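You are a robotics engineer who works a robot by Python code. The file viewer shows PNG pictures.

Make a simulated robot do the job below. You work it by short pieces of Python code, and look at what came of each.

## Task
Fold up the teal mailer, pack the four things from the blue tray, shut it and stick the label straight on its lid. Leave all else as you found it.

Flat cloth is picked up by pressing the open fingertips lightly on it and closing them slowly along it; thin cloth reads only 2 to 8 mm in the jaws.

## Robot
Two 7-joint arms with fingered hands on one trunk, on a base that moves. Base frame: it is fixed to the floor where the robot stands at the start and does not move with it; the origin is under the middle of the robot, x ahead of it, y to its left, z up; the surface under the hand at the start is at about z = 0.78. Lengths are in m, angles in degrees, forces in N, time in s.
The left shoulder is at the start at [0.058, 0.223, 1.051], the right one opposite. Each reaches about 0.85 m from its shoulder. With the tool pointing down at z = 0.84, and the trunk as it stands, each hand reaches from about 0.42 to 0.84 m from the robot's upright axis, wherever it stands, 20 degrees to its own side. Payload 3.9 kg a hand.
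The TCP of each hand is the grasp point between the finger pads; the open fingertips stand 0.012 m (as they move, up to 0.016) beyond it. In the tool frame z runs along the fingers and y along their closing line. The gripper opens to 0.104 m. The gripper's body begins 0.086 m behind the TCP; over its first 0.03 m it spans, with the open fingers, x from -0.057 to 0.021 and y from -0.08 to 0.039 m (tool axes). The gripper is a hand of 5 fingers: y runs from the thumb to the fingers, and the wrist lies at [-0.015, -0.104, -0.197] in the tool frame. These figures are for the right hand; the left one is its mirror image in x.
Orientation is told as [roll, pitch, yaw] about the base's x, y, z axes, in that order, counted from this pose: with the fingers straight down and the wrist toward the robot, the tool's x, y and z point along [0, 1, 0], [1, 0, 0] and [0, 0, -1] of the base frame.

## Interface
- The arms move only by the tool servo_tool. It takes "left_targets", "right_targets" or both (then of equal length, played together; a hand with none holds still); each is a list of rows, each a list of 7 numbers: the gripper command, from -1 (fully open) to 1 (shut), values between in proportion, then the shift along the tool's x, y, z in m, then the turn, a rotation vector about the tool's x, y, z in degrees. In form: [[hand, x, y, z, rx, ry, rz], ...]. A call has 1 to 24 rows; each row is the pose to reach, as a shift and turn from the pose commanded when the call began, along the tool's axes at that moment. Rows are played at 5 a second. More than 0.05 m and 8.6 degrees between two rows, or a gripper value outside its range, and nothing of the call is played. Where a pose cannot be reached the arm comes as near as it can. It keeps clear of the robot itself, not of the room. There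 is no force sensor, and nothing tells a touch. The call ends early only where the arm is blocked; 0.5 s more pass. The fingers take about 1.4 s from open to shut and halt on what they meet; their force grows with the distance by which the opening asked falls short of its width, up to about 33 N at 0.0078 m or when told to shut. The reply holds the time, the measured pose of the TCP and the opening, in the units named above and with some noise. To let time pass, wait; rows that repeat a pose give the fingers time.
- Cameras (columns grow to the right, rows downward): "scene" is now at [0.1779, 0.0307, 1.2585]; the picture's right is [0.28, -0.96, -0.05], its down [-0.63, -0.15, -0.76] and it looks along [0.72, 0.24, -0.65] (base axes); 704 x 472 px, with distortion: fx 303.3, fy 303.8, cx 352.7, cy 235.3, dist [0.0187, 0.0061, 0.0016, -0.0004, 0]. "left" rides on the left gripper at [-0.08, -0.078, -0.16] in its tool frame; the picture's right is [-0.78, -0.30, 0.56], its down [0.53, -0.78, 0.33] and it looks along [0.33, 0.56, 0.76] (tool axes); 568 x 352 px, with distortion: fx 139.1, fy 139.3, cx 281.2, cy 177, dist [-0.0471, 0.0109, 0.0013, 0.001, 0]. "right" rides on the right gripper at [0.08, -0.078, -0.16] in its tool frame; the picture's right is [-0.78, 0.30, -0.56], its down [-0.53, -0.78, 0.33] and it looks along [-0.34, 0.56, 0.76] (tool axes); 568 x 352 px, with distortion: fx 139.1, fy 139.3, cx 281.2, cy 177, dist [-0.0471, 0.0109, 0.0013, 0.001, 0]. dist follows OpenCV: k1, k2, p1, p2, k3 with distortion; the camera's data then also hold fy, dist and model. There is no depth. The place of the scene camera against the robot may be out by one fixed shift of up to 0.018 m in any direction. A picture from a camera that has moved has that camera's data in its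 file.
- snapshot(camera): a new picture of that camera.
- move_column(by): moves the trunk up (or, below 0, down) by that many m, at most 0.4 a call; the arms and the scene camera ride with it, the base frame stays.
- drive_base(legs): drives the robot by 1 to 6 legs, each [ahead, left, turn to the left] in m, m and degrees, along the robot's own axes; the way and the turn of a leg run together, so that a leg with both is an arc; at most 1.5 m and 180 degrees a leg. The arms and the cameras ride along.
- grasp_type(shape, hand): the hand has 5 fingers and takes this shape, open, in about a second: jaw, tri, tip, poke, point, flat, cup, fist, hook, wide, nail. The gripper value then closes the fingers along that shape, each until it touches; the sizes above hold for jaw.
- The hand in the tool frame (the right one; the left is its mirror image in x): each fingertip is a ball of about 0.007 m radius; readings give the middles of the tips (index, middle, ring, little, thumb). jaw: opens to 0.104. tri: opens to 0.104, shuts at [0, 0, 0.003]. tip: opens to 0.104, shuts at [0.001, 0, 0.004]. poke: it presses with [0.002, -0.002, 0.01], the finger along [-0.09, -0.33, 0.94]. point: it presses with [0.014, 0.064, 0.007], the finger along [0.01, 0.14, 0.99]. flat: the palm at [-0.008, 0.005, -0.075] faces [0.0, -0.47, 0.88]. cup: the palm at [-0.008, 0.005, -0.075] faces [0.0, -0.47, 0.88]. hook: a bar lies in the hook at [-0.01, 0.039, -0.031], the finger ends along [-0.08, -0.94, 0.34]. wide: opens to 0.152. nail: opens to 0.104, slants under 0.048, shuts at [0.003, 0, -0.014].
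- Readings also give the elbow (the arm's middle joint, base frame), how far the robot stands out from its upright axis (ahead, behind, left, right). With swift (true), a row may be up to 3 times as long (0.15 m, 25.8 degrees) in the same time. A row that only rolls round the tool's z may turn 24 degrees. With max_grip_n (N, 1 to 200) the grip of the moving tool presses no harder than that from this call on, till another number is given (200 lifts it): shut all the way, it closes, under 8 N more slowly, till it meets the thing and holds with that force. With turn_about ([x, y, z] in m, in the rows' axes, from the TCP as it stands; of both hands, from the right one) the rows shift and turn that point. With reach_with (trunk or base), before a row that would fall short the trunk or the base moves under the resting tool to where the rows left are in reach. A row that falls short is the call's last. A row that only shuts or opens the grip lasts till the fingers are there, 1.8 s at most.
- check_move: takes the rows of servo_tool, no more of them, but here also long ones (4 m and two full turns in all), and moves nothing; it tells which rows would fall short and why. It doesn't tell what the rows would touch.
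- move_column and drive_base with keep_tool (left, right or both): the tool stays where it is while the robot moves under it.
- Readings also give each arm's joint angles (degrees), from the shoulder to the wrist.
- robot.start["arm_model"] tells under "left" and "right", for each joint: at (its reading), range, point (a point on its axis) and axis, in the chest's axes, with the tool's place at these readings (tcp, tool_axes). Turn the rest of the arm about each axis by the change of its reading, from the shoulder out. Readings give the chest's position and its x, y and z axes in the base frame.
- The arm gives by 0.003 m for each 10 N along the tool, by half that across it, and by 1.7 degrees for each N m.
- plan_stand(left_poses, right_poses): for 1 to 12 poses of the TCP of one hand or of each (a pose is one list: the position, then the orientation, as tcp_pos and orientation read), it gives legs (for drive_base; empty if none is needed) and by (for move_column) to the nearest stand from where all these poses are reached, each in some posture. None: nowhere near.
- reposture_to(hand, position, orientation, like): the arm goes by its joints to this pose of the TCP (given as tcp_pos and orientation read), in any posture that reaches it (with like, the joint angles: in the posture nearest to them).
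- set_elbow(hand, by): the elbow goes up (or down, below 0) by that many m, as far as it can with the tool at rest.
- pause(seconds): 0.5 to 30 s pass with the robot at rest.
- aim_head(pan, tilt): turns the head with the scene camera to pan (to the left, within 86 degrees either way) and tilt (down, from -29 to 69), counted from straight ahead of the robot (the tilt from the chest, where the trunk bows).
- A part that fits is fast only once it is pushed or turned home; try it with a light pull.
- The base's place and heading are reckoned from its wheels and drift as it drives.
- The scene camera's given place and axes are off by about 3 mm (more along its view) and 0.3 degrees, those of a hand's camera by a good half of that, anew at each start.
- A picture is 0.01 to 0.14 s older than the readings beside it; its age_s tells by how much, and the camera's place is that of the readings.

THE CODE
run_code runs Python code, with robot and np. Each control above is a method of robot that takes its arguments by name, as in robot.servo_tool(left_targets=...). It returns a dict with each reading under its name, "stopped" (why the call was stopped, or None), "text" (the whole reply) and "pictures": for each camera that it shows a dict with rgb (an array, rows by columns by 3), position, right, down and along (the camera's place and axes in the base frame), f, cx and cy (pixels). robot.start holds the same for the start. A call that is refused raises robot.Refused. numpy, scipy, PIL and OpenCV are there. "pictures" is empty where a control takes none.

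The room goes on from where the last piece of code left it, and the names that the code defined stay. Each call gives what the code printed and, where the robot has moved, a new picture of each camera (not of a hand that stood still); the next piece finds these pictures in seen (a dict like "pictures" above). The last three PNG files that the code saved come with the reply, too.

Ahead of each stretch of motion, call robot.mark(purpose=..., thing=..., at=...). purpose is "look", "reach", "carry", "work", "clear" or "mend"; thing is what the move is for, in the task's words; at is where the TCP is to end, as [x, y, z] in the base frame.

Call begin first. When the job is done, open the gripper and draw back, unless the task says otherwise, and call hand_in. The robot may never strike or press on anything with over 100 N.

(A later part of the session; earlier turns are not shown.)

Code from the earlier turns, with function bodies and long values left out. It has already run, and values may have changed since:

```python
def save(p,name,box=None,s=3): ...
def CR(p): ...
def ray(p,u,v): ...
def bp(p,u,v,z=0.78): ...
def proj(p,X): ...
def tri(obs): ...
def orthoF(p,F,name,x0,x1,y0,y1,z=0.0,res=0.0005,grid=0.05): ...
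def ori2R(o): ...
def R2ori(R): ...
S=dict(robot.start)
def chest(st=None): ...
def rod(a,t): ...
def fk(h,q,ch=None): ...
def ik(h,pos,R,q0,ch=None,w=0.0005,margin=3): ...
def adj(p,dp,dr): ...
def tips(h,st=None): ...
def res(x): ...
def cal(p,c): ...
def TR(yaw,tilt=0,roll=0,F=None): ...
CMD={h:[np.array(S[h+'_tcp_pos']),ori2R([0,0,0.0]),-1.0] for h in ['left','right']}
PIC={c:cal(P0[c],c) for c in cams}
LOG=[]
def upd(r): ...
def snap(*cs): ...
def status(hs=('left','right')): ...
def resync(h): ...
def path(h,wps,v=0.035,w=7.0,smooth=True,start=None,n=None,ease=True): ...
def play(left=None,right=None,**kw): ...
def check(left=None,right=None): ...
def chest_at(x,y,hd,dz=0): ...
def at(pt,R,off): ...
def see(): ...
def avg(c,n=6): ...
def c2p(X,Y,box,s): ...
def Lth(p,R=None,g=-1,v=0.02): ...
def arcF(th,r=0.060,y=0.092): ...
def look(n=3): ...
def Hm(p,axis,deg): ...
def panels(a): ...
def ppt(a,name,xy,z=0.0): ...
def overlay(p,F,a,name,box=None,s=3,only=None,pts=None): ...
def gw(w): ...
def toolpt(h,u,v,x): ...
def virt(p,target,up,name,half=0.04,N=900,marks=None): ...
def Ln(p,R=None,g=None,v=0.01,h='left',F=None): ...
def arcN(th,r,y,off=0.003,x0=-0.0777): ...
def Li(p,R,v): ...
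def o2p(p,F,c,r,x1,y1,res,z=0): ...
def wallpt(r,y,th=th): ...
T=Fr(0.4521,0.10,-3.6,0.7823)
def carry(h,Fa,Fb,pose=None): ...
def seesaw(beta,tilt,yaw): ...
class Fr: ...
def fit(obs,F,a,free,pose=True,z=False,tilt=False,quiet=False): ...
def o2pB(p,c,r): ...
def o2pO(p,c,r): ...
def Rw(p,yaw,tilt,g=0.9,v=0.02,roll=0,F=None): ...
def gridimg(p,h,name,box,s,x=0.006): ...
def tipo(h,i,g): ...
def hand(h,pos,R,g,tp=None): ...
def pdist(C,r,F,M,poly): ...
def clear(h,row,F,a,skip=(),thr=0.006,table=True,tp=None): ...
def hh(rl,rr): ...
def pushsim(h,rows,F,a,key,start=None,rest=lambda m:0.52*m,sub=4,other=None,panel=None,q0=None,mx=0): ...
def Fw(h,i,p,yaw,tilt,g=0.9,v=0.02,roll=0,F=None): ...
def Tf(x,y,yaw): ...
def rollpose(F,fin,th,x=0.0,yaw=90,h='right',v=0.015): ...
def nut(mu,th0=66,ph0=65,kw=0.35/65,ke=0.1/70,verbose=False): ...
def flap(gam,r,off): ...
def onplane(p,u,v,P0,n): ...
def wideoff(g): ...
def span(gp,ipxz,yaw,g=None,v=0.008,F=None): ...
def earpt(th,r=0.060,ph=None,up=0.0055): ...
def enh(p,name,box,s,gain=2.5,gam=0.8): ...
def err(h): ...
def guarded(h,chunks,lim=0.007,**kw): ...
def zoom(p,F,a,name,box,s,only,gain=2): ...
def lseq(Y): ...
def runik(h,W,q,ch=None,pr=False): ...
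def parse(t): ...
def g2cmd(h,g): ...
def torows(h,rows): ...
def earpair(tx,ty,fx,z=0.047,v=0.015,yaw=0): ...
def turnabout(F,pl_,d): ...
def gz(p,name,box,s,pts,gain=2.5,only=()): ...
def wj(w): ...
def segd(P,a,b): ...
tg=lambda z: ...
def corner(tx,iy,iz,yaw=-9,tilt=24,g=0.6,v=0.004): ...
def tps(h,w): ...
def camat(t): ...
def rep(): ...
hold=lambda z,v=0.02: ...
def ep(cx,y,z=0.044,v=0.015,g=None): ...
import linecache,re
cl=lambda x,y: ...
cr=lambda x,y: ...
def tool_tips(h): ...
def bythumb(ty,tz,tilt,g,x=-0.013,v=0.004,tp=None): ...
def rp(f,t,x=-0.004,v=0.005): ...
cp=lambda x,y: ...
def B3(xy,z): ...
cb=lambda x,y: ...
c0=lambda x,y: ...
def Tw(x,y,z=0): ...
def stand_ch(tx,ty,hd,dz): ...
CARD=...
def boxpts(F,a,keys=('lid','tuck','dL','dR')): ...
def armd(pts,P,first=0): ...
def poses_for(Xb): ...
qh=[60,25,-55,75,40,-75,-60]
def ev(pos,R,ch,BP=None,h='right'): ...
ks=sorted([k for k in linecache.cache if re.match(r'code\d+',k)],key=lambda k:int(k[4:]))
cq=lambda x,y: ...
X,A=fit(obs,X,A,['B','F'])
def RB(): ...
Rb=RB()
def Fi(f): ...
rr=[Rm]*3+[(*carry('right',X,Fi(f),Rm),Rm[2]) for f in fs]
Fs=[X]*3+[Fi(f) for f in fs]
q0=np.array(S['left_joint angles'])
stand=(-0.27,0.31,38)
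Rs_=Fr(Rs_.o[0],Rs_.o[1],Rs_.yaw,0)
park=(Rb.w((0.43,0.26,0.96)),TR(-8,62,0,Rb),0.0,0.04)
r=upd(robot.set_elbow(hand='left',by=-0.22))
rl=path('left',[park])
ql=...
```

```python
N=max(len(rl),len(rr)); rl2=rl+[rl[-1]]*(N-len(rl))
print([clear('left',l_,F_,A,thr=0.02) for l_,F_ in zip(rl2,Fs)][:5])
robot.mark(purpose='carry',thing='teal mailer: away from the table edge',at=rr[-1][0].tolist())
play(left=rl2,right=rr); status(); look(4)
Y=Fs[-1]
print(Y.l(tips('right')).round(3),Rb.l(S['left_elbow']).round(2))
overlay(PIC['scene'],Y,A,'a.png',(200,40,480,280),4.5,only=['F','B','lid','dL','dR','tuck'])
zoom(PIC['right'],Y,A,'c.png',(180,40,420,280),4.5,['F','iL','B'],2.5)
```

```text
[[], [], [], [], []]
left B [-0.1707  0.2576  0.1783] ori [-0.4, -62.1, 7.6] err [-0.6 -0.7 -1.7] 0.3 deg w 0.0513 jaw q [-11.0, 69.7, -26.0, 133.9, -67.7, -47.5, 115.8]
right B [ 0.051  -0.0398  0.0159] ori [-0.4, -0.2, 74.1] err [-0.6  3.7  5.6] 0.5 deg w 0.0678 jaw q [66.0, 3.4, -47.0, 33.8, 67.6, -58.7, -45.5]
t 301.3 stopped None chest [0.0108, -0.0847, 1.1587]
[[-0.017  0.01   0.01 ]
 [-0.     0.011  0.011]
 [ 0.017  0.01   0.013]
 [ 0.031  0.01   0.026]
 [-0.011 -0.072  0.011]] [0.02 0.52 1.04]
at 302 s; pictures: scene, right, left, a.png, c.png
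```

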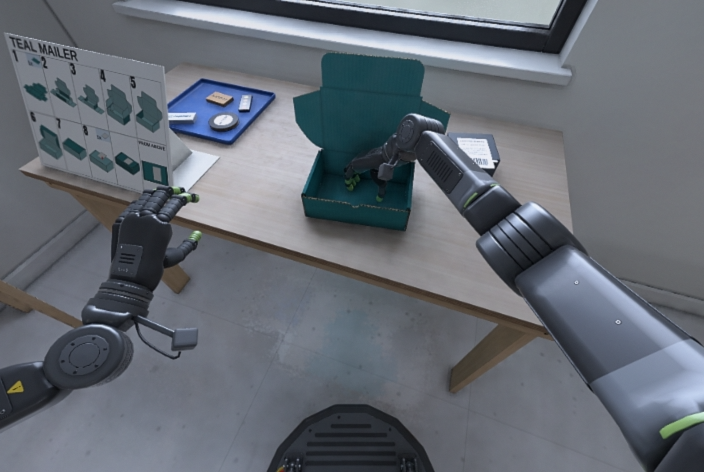

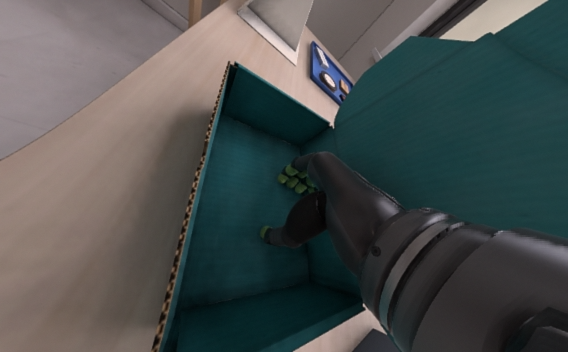

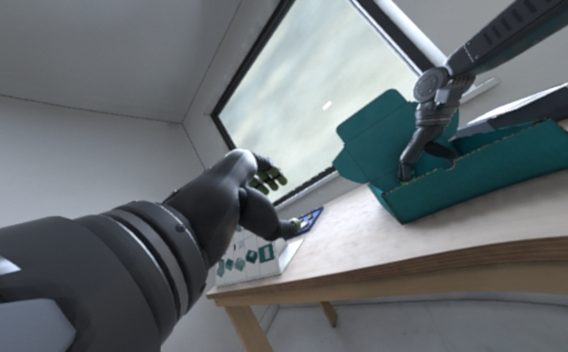

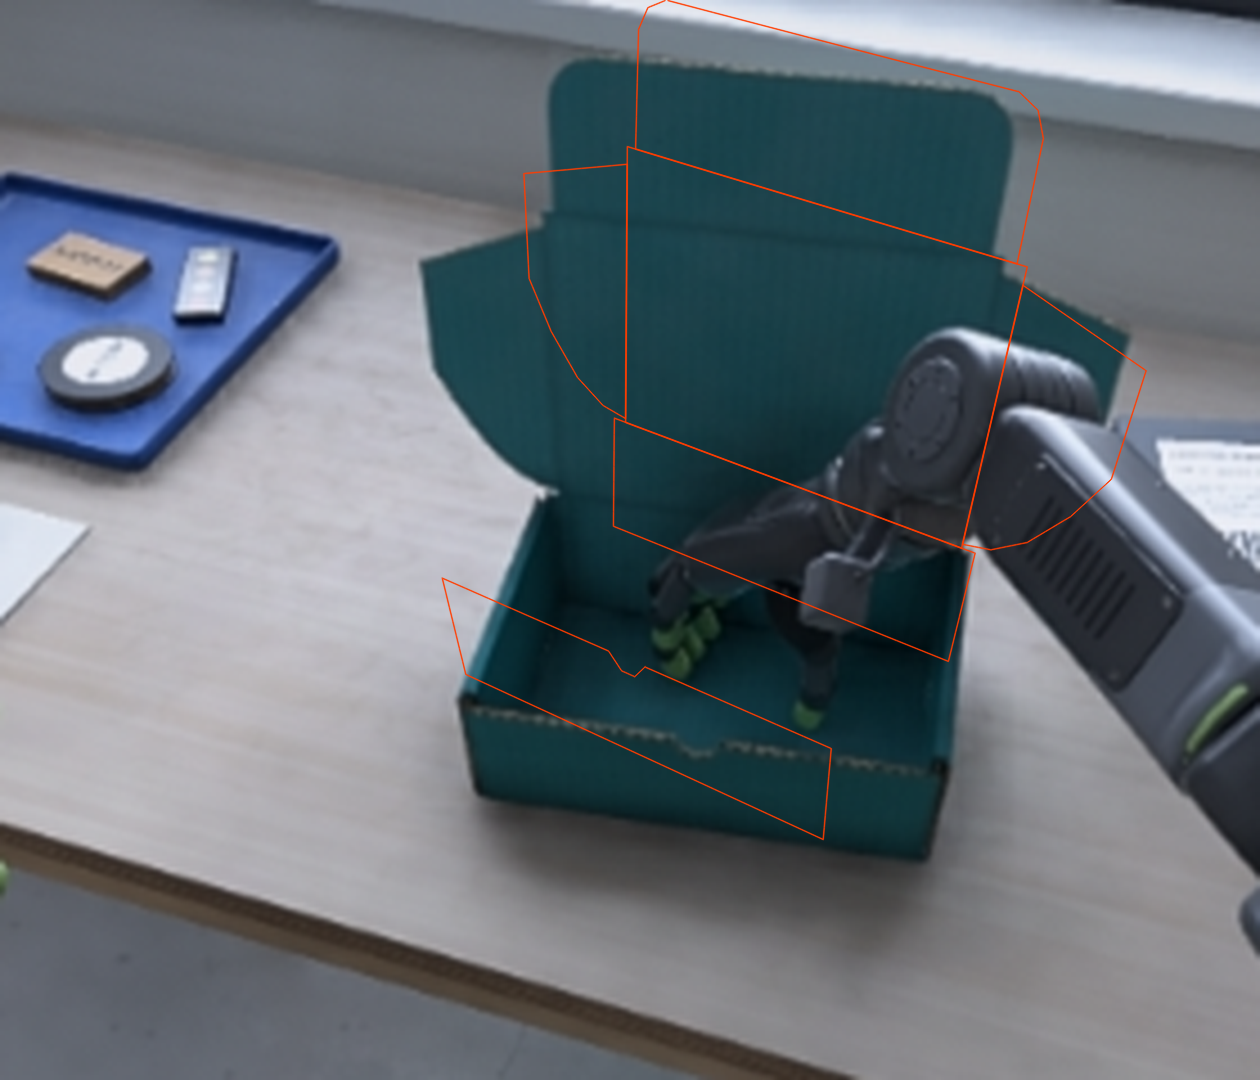

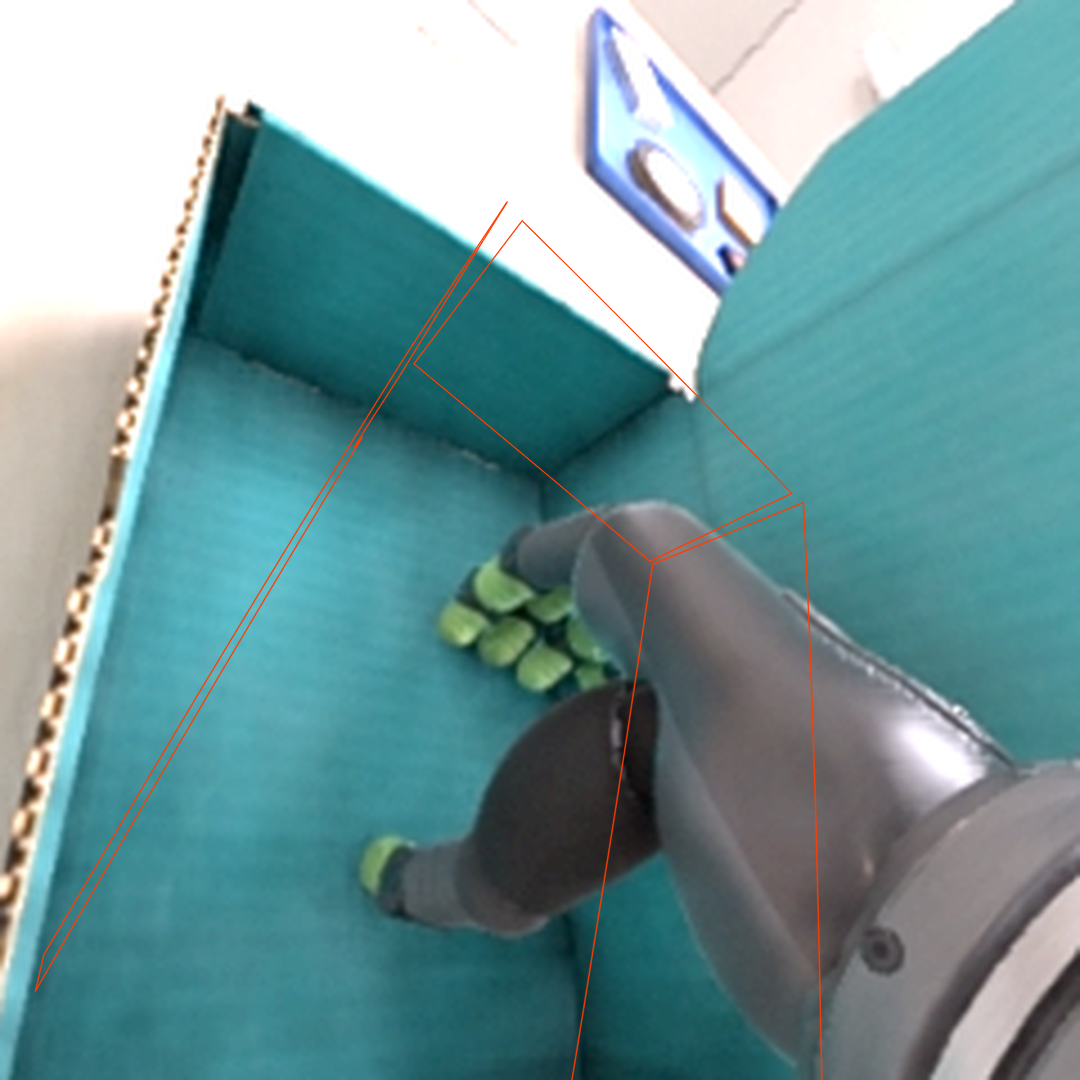

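```python
p=PIC['scene']; pr=PIC['right']; cq=lambda x,y:c2p(x,y,(200,40),4.5); cr=lambda x,y:c2p(x,y,(180,40),4.5)
obs=[(p,cq(421,263),'dL',(0.279,0.175)),(p,cq(1130,331),'dR',(0.279,-0.175)),(p,cq(542,212),'lid',(0.3085,0.109)),(p,cq(929,860),'base',(-0.079,-0.121,-0.003)),(p,cq(701,750),'F',(-0.1435,0.0,-0.0015)),(p,cq(477,794),'base',(-0.079,0.121,-0.003)),(p,cq(943,770),'F',(-0.1545,-0.117,-0.0015)),(p,cq(466,708),'F',(-0.1545,0.117,-0.0015)),
(pr,cr(221,98),'F',(-0.1545,0.117,-0.0015)),(pr,cr(280,377),'base',(-0.042,0.1115)),(pr,cr(465,455),'base',(0.042,0.1115)),(pr,cr(692,400),'B',(0.1545,0.111))]
X,A=fit(obs,Tf(0.2,-0.03,8),A,['B','F','lid'])
overlay(PIC['scene'],X,A,'a.png',(200,40,480,280),4.5,only=['F','B','lid','dL','dR','tuck'])
print(X.l(tips('right')).round(3),clear('right',(np.array(S['right_tcp_pos']),)+tuple(CMD['right'][1:]),X,A,thr=0.03))
_=avg('scene',24); PS2=dict(PIC['scene']); _=avg('right',16); PR2=dict(PIC['right'])
save(PS2,'b.png',(155,70,285,150),10)
save(PR2,'c.png',(295,30,365,110),12)
BP=boxpts(X,A)
for st in [(-0.27,0.31,38,0.1),(-0.27,0.34,33,0.1)]:
    ch=stand_ch(*st); print(st,[ev(pos,R,ch,BP) for pos,R in poses_for(X)[6:]],[ev(pos,R,ch,BP) for pos,R in poses_for(X)[:5]])
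```

```text
pose [0.6437 0.0668 0.7823] T [ 0.1933 -0.0211  0.    ] yaw 5.75 pitch 0.0 roll 0.0 {'B': 81.0, 'F': 87.1, 'lid': 5.8} res [-0.9, -0.6, -0.3, -0.2, -0.1, 0.1, -0.3, 0.3, -0.5, 0.2, 0.2, 1.1, -0.3, -0.4, -0.3, -0.6, -0.2, 0.0, -0.7, 0.5, 1.4, 1.1, -0.5, 0.6]
[[ 0.027  0.03   0.01 ]
 [ 0.044  0.025  0.011]
 [ 0.059  0.018  0.013]
 [ 0.072  0.013  0.026]
 [ 0.003 -0.048  0.011]] ['base:mid1.00 3', 'B:lit0.83 2', 'lid:lit0.39 8', 'table:mid1.00 6']
(-0.27, 0.31, 38, 0.1) ['e0 m12(4) c31 b17', 'e0 m22(6) c31 b17', 'e0 m27(2) c31 b8'] ['e0 m37(6) c17 b12', 'e0 m27(2) c6 b21', 'e0 m31(2) c11 b19', 'e20 m5(4) c12 b18', 'e0 m46(2) c21 b10']
(-0.27, 0.34, 33, 0.1) ['e0 m15(4) c30 b17', 'e0 m25(6) c30 b17', 'e0 m29(3) c30 b8'] ['e0 m37(6) c16 b14', 'e0 m25(2) c5 b22', 'e0 m28(2) c10 b20', 'e23 m5(4) c11 b19', 'e0 m43(2) c19 b11']
at 302 s; pictures: a.png, b.png, c.png
```

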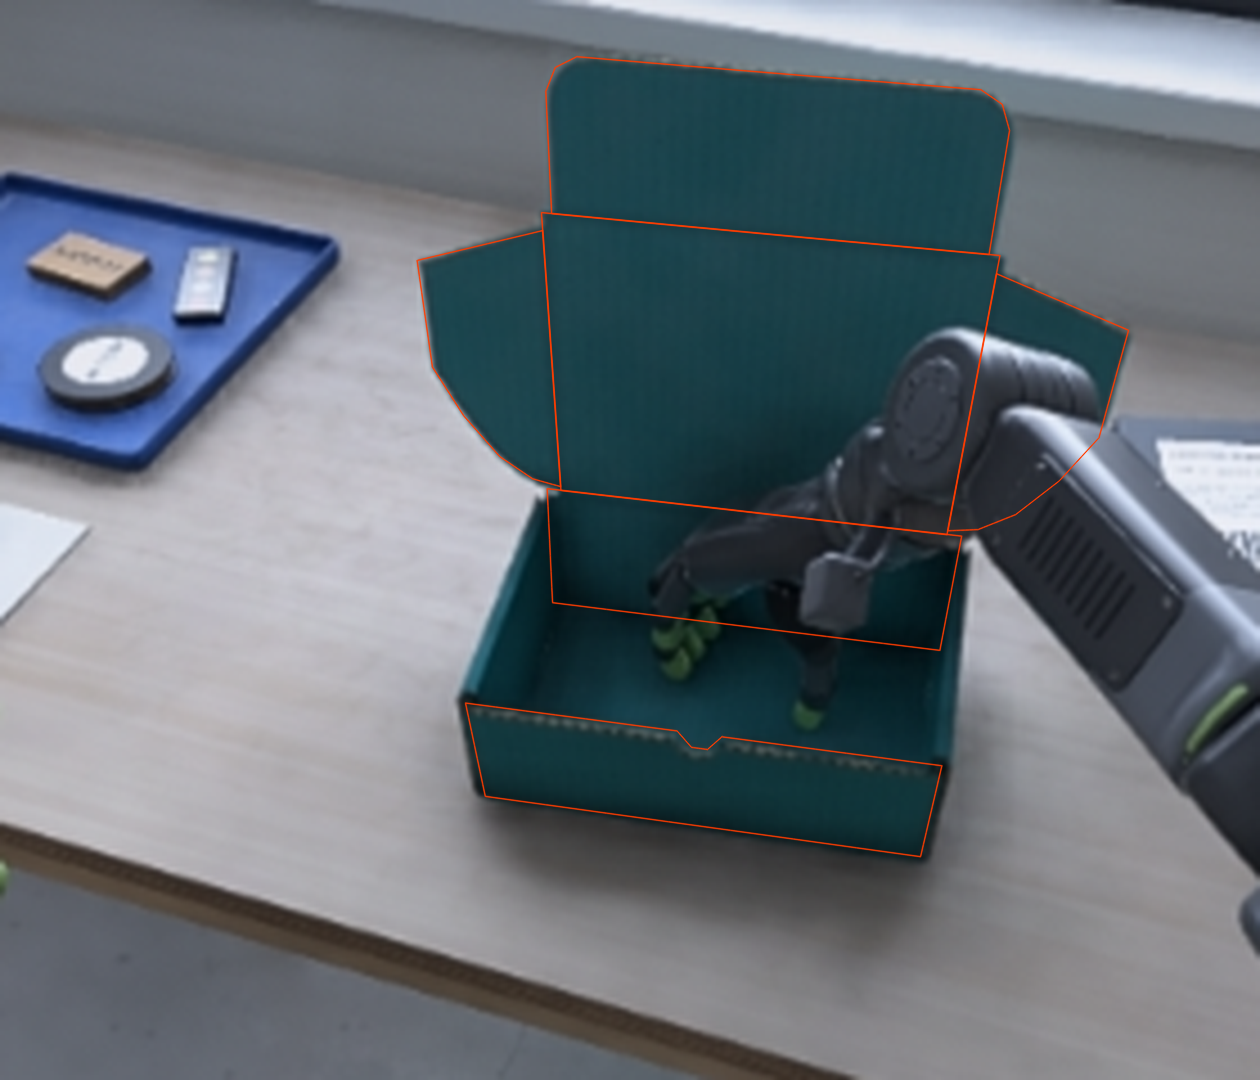

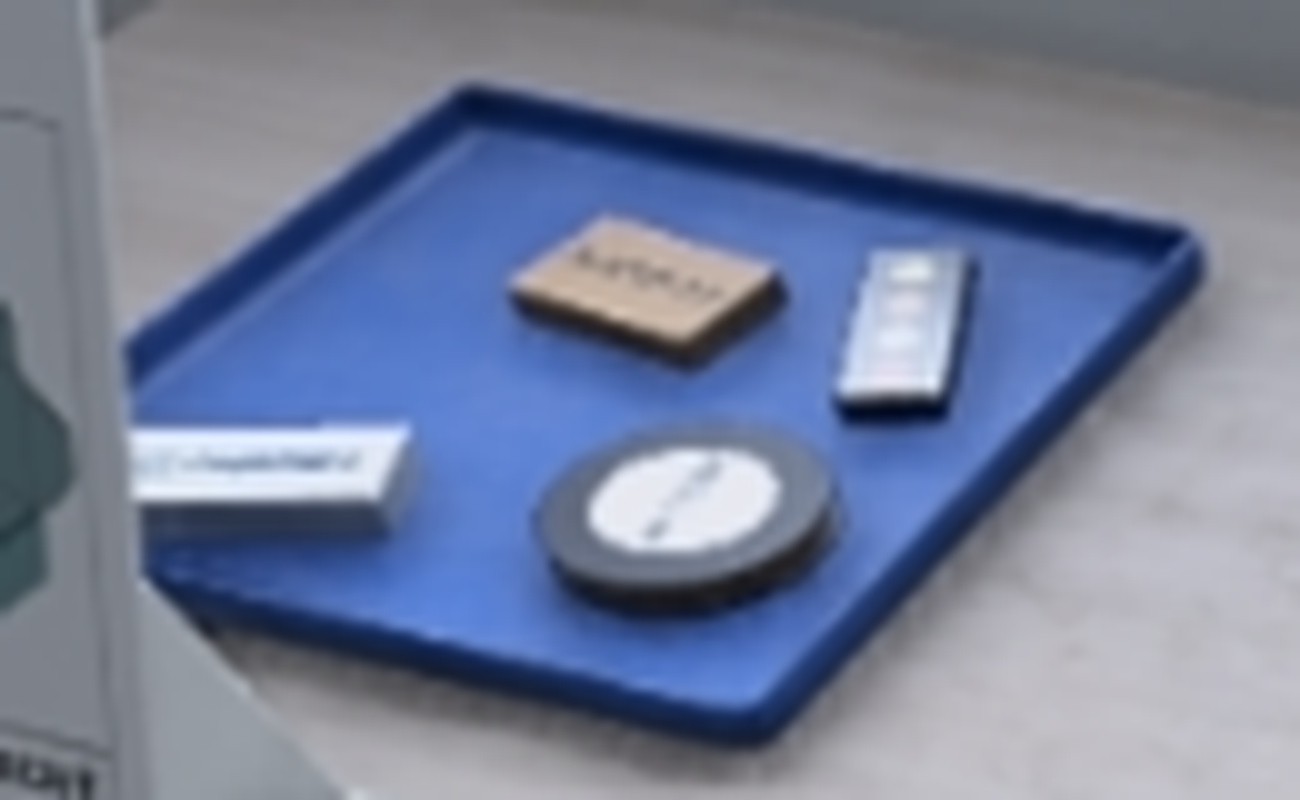

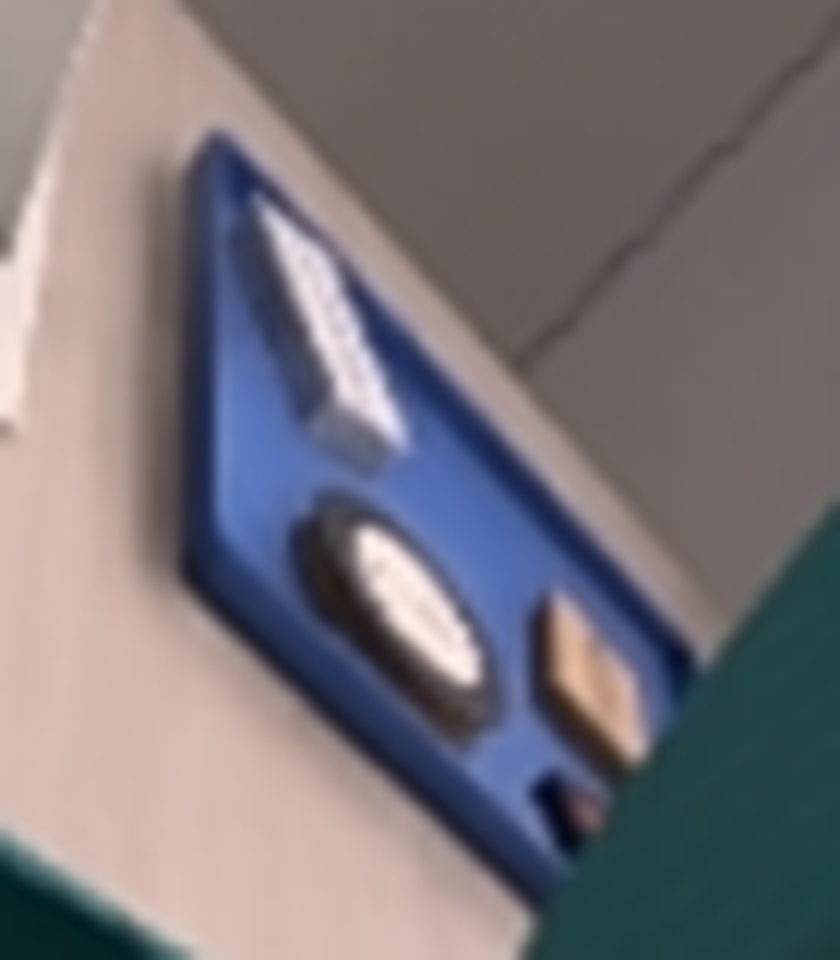

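```python
cs=lambda x,y:c2p(x,y,(155,70),10); c2=lambda x,y:c2p(x,y,(295,30),12)
def t2(a,b):
    r=tri([(PS2,*cs(*a)),(PR2,*c2(*b))]); P=r[0] if isinstance(r,tuple) else r
    return (T.l(P)+[0,0,0.003]).round(4), (r[1:] if isinstance(r,tuple) else '')
print('white FR',t2((380,500),(330,405)),'BR',t2((412,427),(412,447)))
print('white bottom FR',t2((383,538),(303,432)))
print('tin label c',t2((685,497),(417,605)))
print('pad FL',t2((510,285),(560,592)),'FR',t2((688,346),(550,655)))
print('tray FR',t2((757,715),(205,562)))
print('pal FL',t2((838,398),(555,778)))
for z in (0.022,0.027): print('white far',z,[T.l(bp(PR2,*c2(*q),0.7793+z))[:2].round(3) for q in [(250,197),(315,237),(330,405),(412,447)]])
```

```text
white FR (array([0.3294, 0.5758, 0.0153]), ([[-0.1, 0.2], [0.2, -0.0]],)) BR (array([0.3623, 0.5853, 0.0205]), ([[0.0, -0.2], [-0.1, 0.0]],))
white bottom FR (array([0.3291, 0.5807, 0.0025]), ([[-0.0, -0.2], [-0.1, 0.0]],))
tin label c (array([0.3623, 0.4877, 0.0166]), ([[-0.0, 0.1], [0.1, -0.0]],))
pad FL (array([0.4517, 0.6139, 0.0162]), ([[0.1, -0.4], [-0.3, 0.0]],)) FR (array([0.4254, 0.5255, 0.0239]), ([[-0.1, 0.3], [0.3, -0.0]],))
tray FR (array([0.2785, 0.4101, 0.0114]), ([[-0.1, 0.5], [0.4, -0.1]],))
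pal FL (array([0.4352, 0.4799, 0.0115]), ([[0.0, -0.2], [-0.1, -0.0]],))
white far 0.022 [array([0.285, 0.647]), array([0.318, 0.676]), array([0.319, 0.546]), array([0.361, 0.581])]
white far 0.027 [array([0.28 , 0.623]), array([0.311, 0.651]), array([0.313, 0.525]), array([0.353, 0.559])]
at 302 s; pictures: none, as the robot has not moved
```

```python
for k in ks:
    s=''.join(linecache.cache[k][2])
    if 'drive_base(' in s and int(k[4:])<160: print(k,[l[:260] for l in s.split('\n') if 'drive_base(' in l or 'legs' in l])
prev=None
for t in LOG:
    d=parse(t); c=d.get('robot x, y, heading')
    if c and (prev is None or abs(c[0]-prev[0])+abs(c[1]-prev[1])>0.005): print(d['time'],c); prev=c
pk=(Rb.w((0.38,-0.33,0.99)),TR(15,15,0,Rb),-0.6,0.045)
q,e,ea,pts=ik('right',pk[0],pk[1],qh); print(q.round(),e,Rb.l(pts[3]).round(2))
def ride(G,pose): return (G.w(Rb.l(pose[0])),G.R@Rb.R.T@pose[1],pose[2])
def G_at(tx,ty,hd): o=Tw(tx,ty); return Fr(o[0],o[1],hd+T.yaw,0)
s0=np.r_[T.l(Rb.o)[:2],Rb.yaw-T.yaw]; print(s0)
for via in ([],[(-0.39,0.27,29)]):
    W=np.array([s0]+via+[stand]); out=[]
    for i in range(len(W)-1):
        for f in np.linspace(0,1,8):
            G=G_at(*(W[i]*(1-f)+W[i+1]*f)); C,r_,L=hand('right',*ride(G,pk)); ap=G.w(Rb.l(pts))
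            dB=min(pdist(C,r_,X,M,poly)[0].min() for k,(M,poly) in panels(A).items()); dC=(np.linalg.norm(C[:,None]-CARD[None],axis=2)-r_[:,None]).min()
            out.append((round(dB*100),round(dC*100),round(armd(ap,BP)*100)))
    print(out)
```

```text
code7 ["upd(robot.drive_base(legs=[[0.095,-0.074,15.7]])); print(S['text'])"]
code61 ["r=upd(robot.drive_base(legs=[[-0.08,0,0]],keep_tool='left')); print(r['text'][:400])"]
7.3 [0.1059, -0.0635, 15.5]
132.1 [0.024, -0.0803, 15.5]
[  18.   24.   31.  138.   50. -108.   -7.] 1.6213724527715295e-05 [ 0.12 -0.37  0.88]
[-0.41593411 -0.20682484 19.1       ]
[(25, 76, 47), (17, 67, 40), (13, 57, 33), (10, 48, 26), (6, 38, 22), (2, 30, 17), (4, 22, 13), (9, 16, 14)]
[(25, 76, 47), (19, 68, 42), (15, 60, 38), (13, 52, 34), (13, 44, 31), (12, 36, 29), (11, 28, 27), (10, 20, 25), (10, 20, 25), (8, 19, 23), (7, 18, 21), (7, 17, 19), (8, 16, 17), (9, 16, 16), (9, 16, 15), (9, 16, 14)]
at 302 s; pictures: none, as the robot has not moved
```

```python
def leg(a,b):
    th=np.radians(b[2]-a[2]); d=np.array(b[:2])-np.array(a[:2]); m=np.radians(a[2])+th/2
    k=1 if abs(th)<1e-6 else (th/2)/np.sin(th/2)
    return [round(float(k*(d[0]*np.cos(m)+d[1]*np.sin(m))),4),round(float(k*(-d[0]*np.sin(m)+d[1]*np.cos(m))),4),round(float(b[2]-a[2]),2)]
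def arc(a,lg,f):
    th=np.radians(lg[2]*f); m=np.radians(a[2])+th/2; k=f*(1 if abs(th)<1e-6 else np.sin(th/2)/(th/2))
    return np.array([a[0]+k*(lg[0]*np.cos(m)-lg[1]*np.sin(m)),a[1]+k*(lg[0]*np.sin(m)+lg[1]*np.cos(m)),a[2]+lg[2]*f])
pk=(Rb.w((0.41,-0.33,0.98)),TR(22,32,0,Rb),-0.6,0.045)
r0=CMD['right']; pm=np.array(S['right_tcp_pos'])
wr=[(pm+X.R@np.array([-0.012,0,0.025]),r0[1],-0.3,0.02),(X.w((-0.02,-0.04,0.108)),TR(62,4,0,X),-0.3,0.04),pk]
rr=path('right',wr); q=S['right_joint angles']
for r in rr:
    q,e,ea,pts=ik('right',r[0],r[1],q); print(X.l(r[0]).round(2),clear('right',r,X,A,thr=0.008),q.round().astype(int),round(e*1000))
via=(-0.41,0.27,30); legs=[leg(s0,via),leg(via,stand)]; print(legs)
ptsL=fk('left',S['left_joint angles'])[2]
a_=s0
for lg in legs:
    out=[]
    for f in np.linspace(0,1,7):
        G=G_at(*arc(a_,lg,f)); C,r_,L=hand('right',*ride(G,pk)); ap=G.w(Rb.l(pts)); CL,rL,_=hand('left',*ride(G,CMD['left']))
        dB=min(pdist(C,r_,X,M,poly)[0].min() for k,(M,poly) in panels(A).items()); dC=(np.linalg.norm(C[:,None]-CARD[None],axis=2)-r_[:,None]).min()
        out.append((round(dB*100),round(dC*100),round(armd(ap,BP)*100),'L',round((np.linalg.norm(CL[:,None]-CARD[None],axis=2)-rL[:,None]).min()*100),T.l(G.w(Rb.l(ptsL)))[:,1].max().round(2)))
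    print(out); a_=arc(a_,lg,1)
_=check(right=rr)
```

```text
[ 0.01 -0.01  0.02] ['base:mid1.00 7', 'B:lit0.83 7'] [ 66   4 -47  36  67 -60 -44] 0
[ 0.01 -0.01  0.04] [] [ 65   6 -48  43  66 -62 -39] 0
[-0.   -0.02  0.07] [] [ 63  12 -47  56  64 -65 -29] 0
[-0.02 -0.04  0.1 ] [] [ 61  17 -46  68  62 -67 -21] 0
[-0.03 -0.07  0.12] [] [ 57  24 -43  81  61 -67 -14] 0
[-0.05 -0.1   0.13] [] [ 52  32 -40  93  59 -66  -8] 0
[-0.07 -0.14  0.14] [] [ 46  39 -35 103  59 -64  -4] 0
[-0.09 -0.18  0.15] [] [ 39  46 -30 111  58 -60   0] 0
[-0.11 -0.21  0.16] [] [ 30  53 -23 118  59 -55   4] 0
[-0.13 -0.25  0.17] [] [ 18  61 -13 124  60 -48   7] 0
[-0.14 -0.29  0.18] [] [ -1  62   6 128  62 -45   6] 0
[-0.16 -0.32  0.19] [] [-15  55  24 131  66 -46  -1] 0
[-0.17 -0.34  0.2 ] [] [-19  52  31 132  69 -46  -4] 0
[[0.2038, 0.4319, 10.9], [0.1385, -0.0452, 8.0]]
[(24, 76, 47, 'L', 25, np.float64(0.29)), (17, 66, 40, 'L', 19, np.float64(0.37)), (12, 56, 34, 'L', 17, np.float64(0.44)), (10, 47, 31, 'L', 17, np.float64(0.51)), (9, 37, 28, 'L', 18, np.float64(0.59)), (9, 28, 26, 'L', 20, np.float64(0.66)), (10, 18, 24, 'L', 22, np.float64(0.73))]
[(10, 18, 24, 'L', 22, np.float64(0.73)), (8, 17, 21, 'L', 20, np.float64(0.73)), (8, 16, 19, 'L', 19, np.float64(0.73)), (8, 16, 16, 'L', 18, np.float64(0.73)), (8, 16, 14, 'L', 17, np.float64(0.73)), (8, 16, 12, 'L', 16, np.float64(0.73)), (6, 17, 11, 'L', 14, np.float64(0.73))]
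every row is in reach
right fingertips at the last pose, as now bent (base frame): [[0.532, -0.261, 0.999], [0.545, -0.273, 1.001], [0.552, -0.289, 1.002], [0.558, -0.303, 1.015], [0.48, -0.308, 0.957]]
at 302 s; pictures: scene
```

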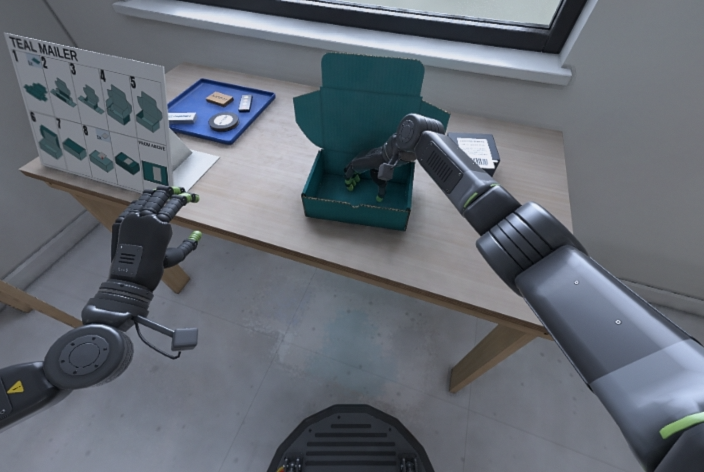

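```python
robot.mark(purpose='clear',thing='teal mailer',at=pk[0].tolist())
play(right=rr); status(); print(Rb.l(S['right_elbow']).round(2))
_=avg('scene',12); PS3=dict(PIC['scene'])
G=G_at(*stand)
robot.mark(purpose='reach',thing='things in the blue tray',at=ride(G,pk)[0].tolist())
r=upd(robot.drive_base(legs=[legs[0]])); LOG.append(r['text']); print(r['stopped'],S['robot x, y, heading'],T.l(RB().o)[:2],RB().yaw-T.yaw)
r=upd(robot.aim_head(pan=-38,tilt=45)); LOG.append(r['text'])
for h_ in ('left','right'): resync(h_)
look(6)
overlay(PS3,X,A,'a.png',(200,30,520,280),3.5)
overlay(PIC['scene'],X,A,'b.png',None,2,pts=CARD[::5])
```

```text
left B [-0.1712  0.257   0.1792] ori [-0.1, -62.1, 7.4] err [-0.9 -1.4 -0.8] 0.2 deg w 0.0513 jaw q [-10.8, 69.5, -26.1, 133.6, -67.8, -47.2, 115.9]
right B [-0.1927 -0.3317  0.199 ] ori [0.0, -31.9, 37.5] err [ 0.3  0.2 -1. ] 0.1 deg w 0.0837 jaw q [-38.7, 67.3, 38.0, 132.2, 64.6, -28.6, 9.7]
t 305.9 stopped None chest [0.0095, -0.0879, 1.1598]
[-0.04 -0.53  1.06]
None [0.0647, 0.4031, 26.2] [-0.40566736  0.27817685] 29.8
at 310 s; pictures: scene, right, left, a.png, b.png
```

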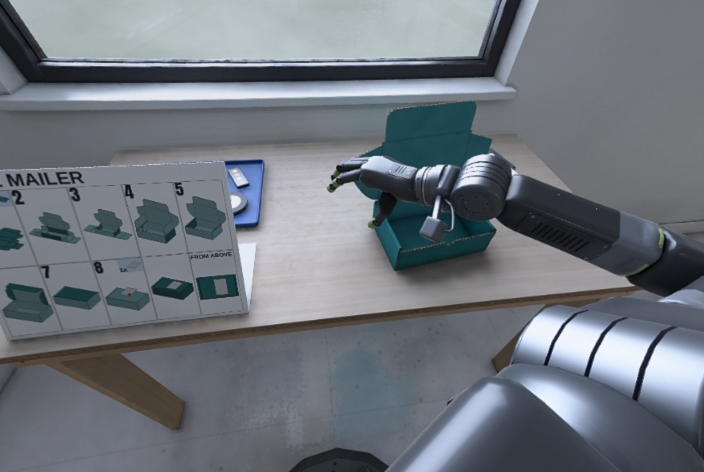

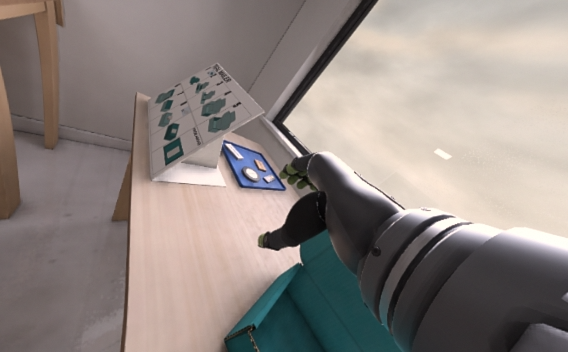

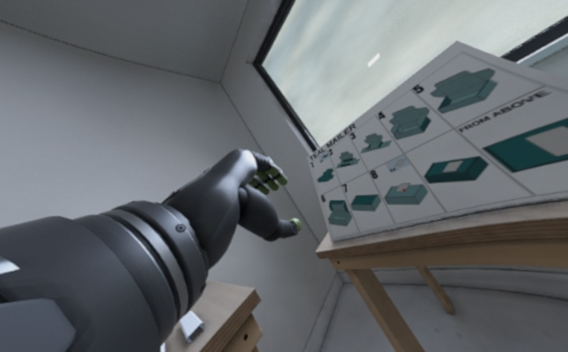

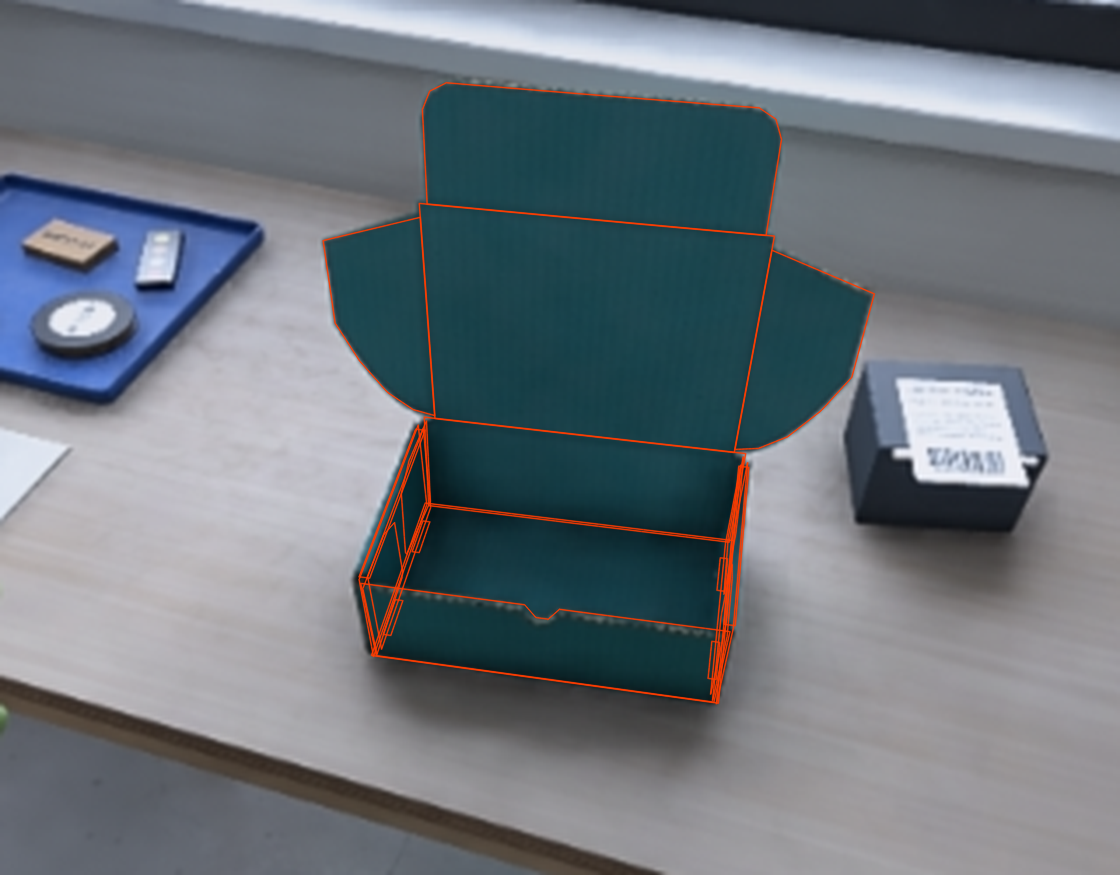

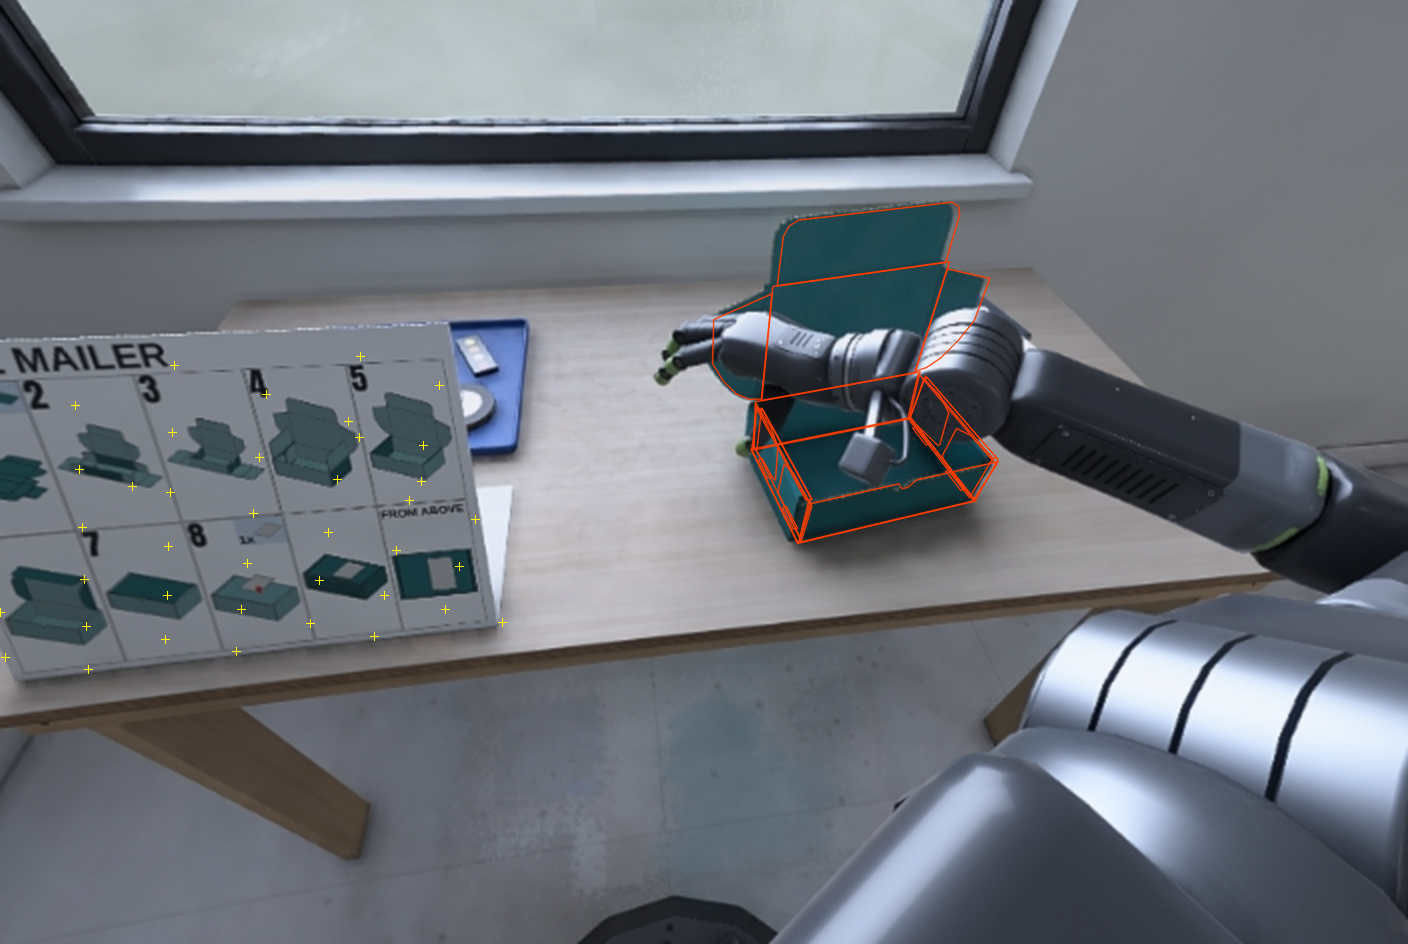

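```python
_=avg('scene',30); PS4=dict(PIC['scene']); _=avg('left',20); PL4=dict(PIC['left']); _=avg('right',20); PR4=dict(PIC['right'])
enh(PS4,'a.png',(90,240,255,330),8,1.5,0.9)
enh(PL4,'b.png',(370,100,568,220),6,1.8,0.9)
P_,res=tri([(PS4,447/2,323/2),(PS2,162.5,67)]); print(T.l(P_),res)
save(PR4,'c.png',(215,130,295,200),14)
```

```text
[0.18157129 0.41640418 0.25677816] [[0.1, 0.7], [-0.1, -0.7]]
at 310 s; pictures: a.png, b.png, c.png
```

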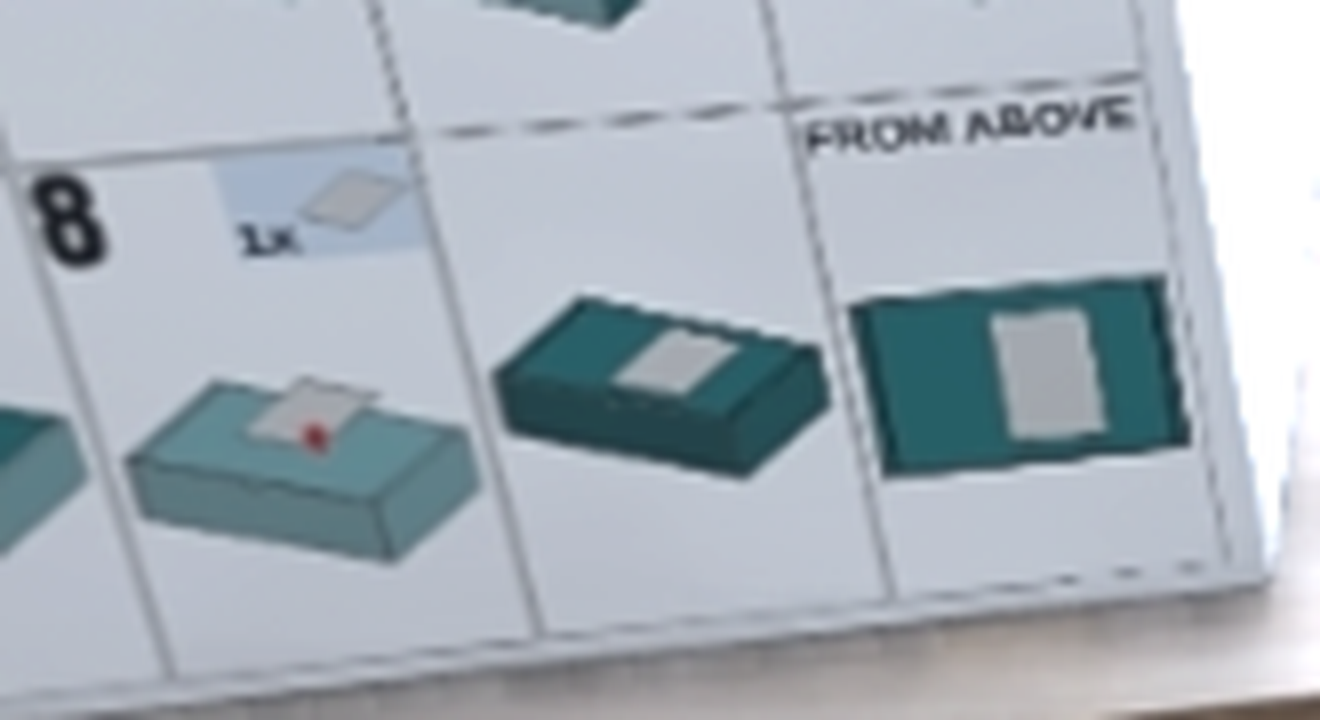

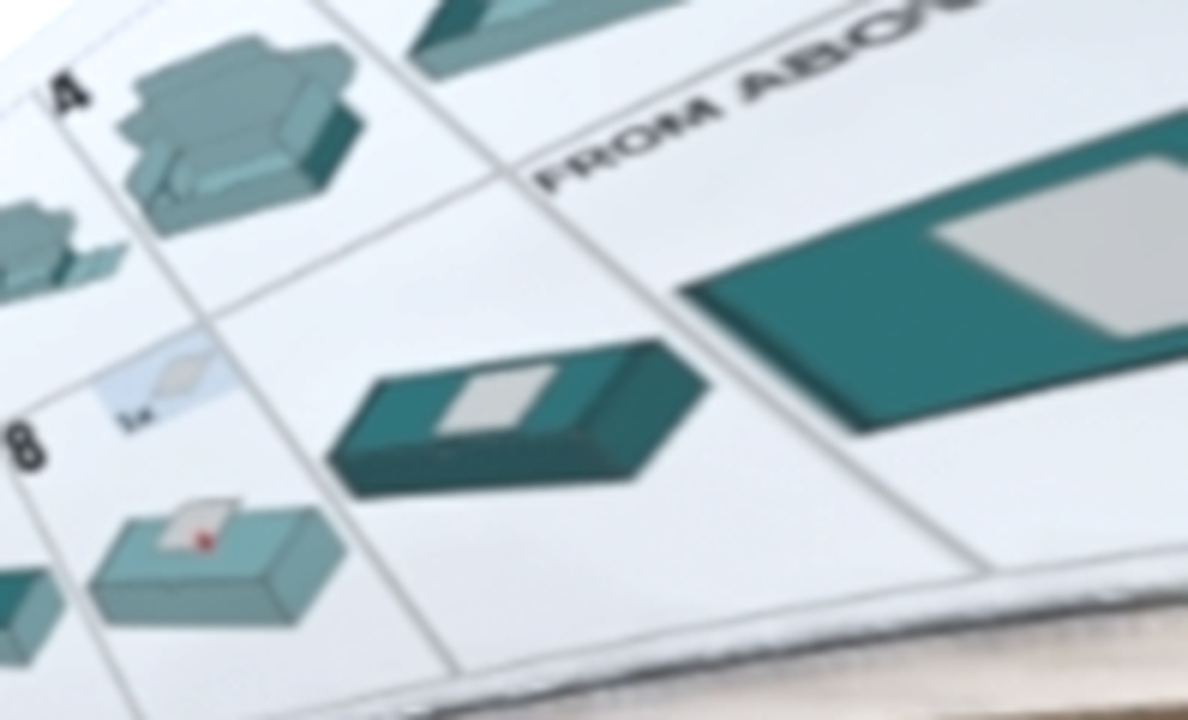

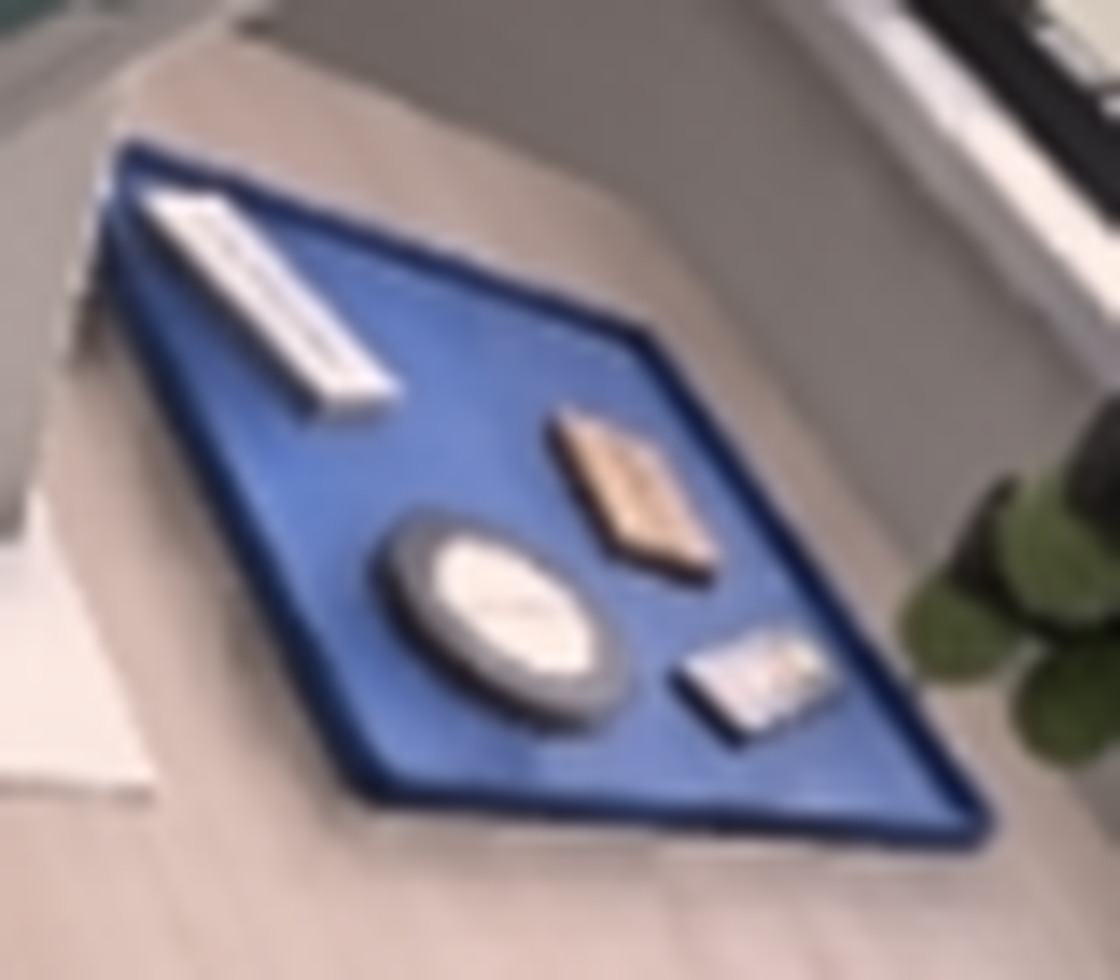

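```python
save(PR4,'a.png',(135,50,295,200),7)
save(PS2,'b.png',(130,50,230,210),7)
save(PS4,'c.png',(205,150,285,240),11)
```

```text
at 310 s; pictures: a.png, b.png, c.png
```

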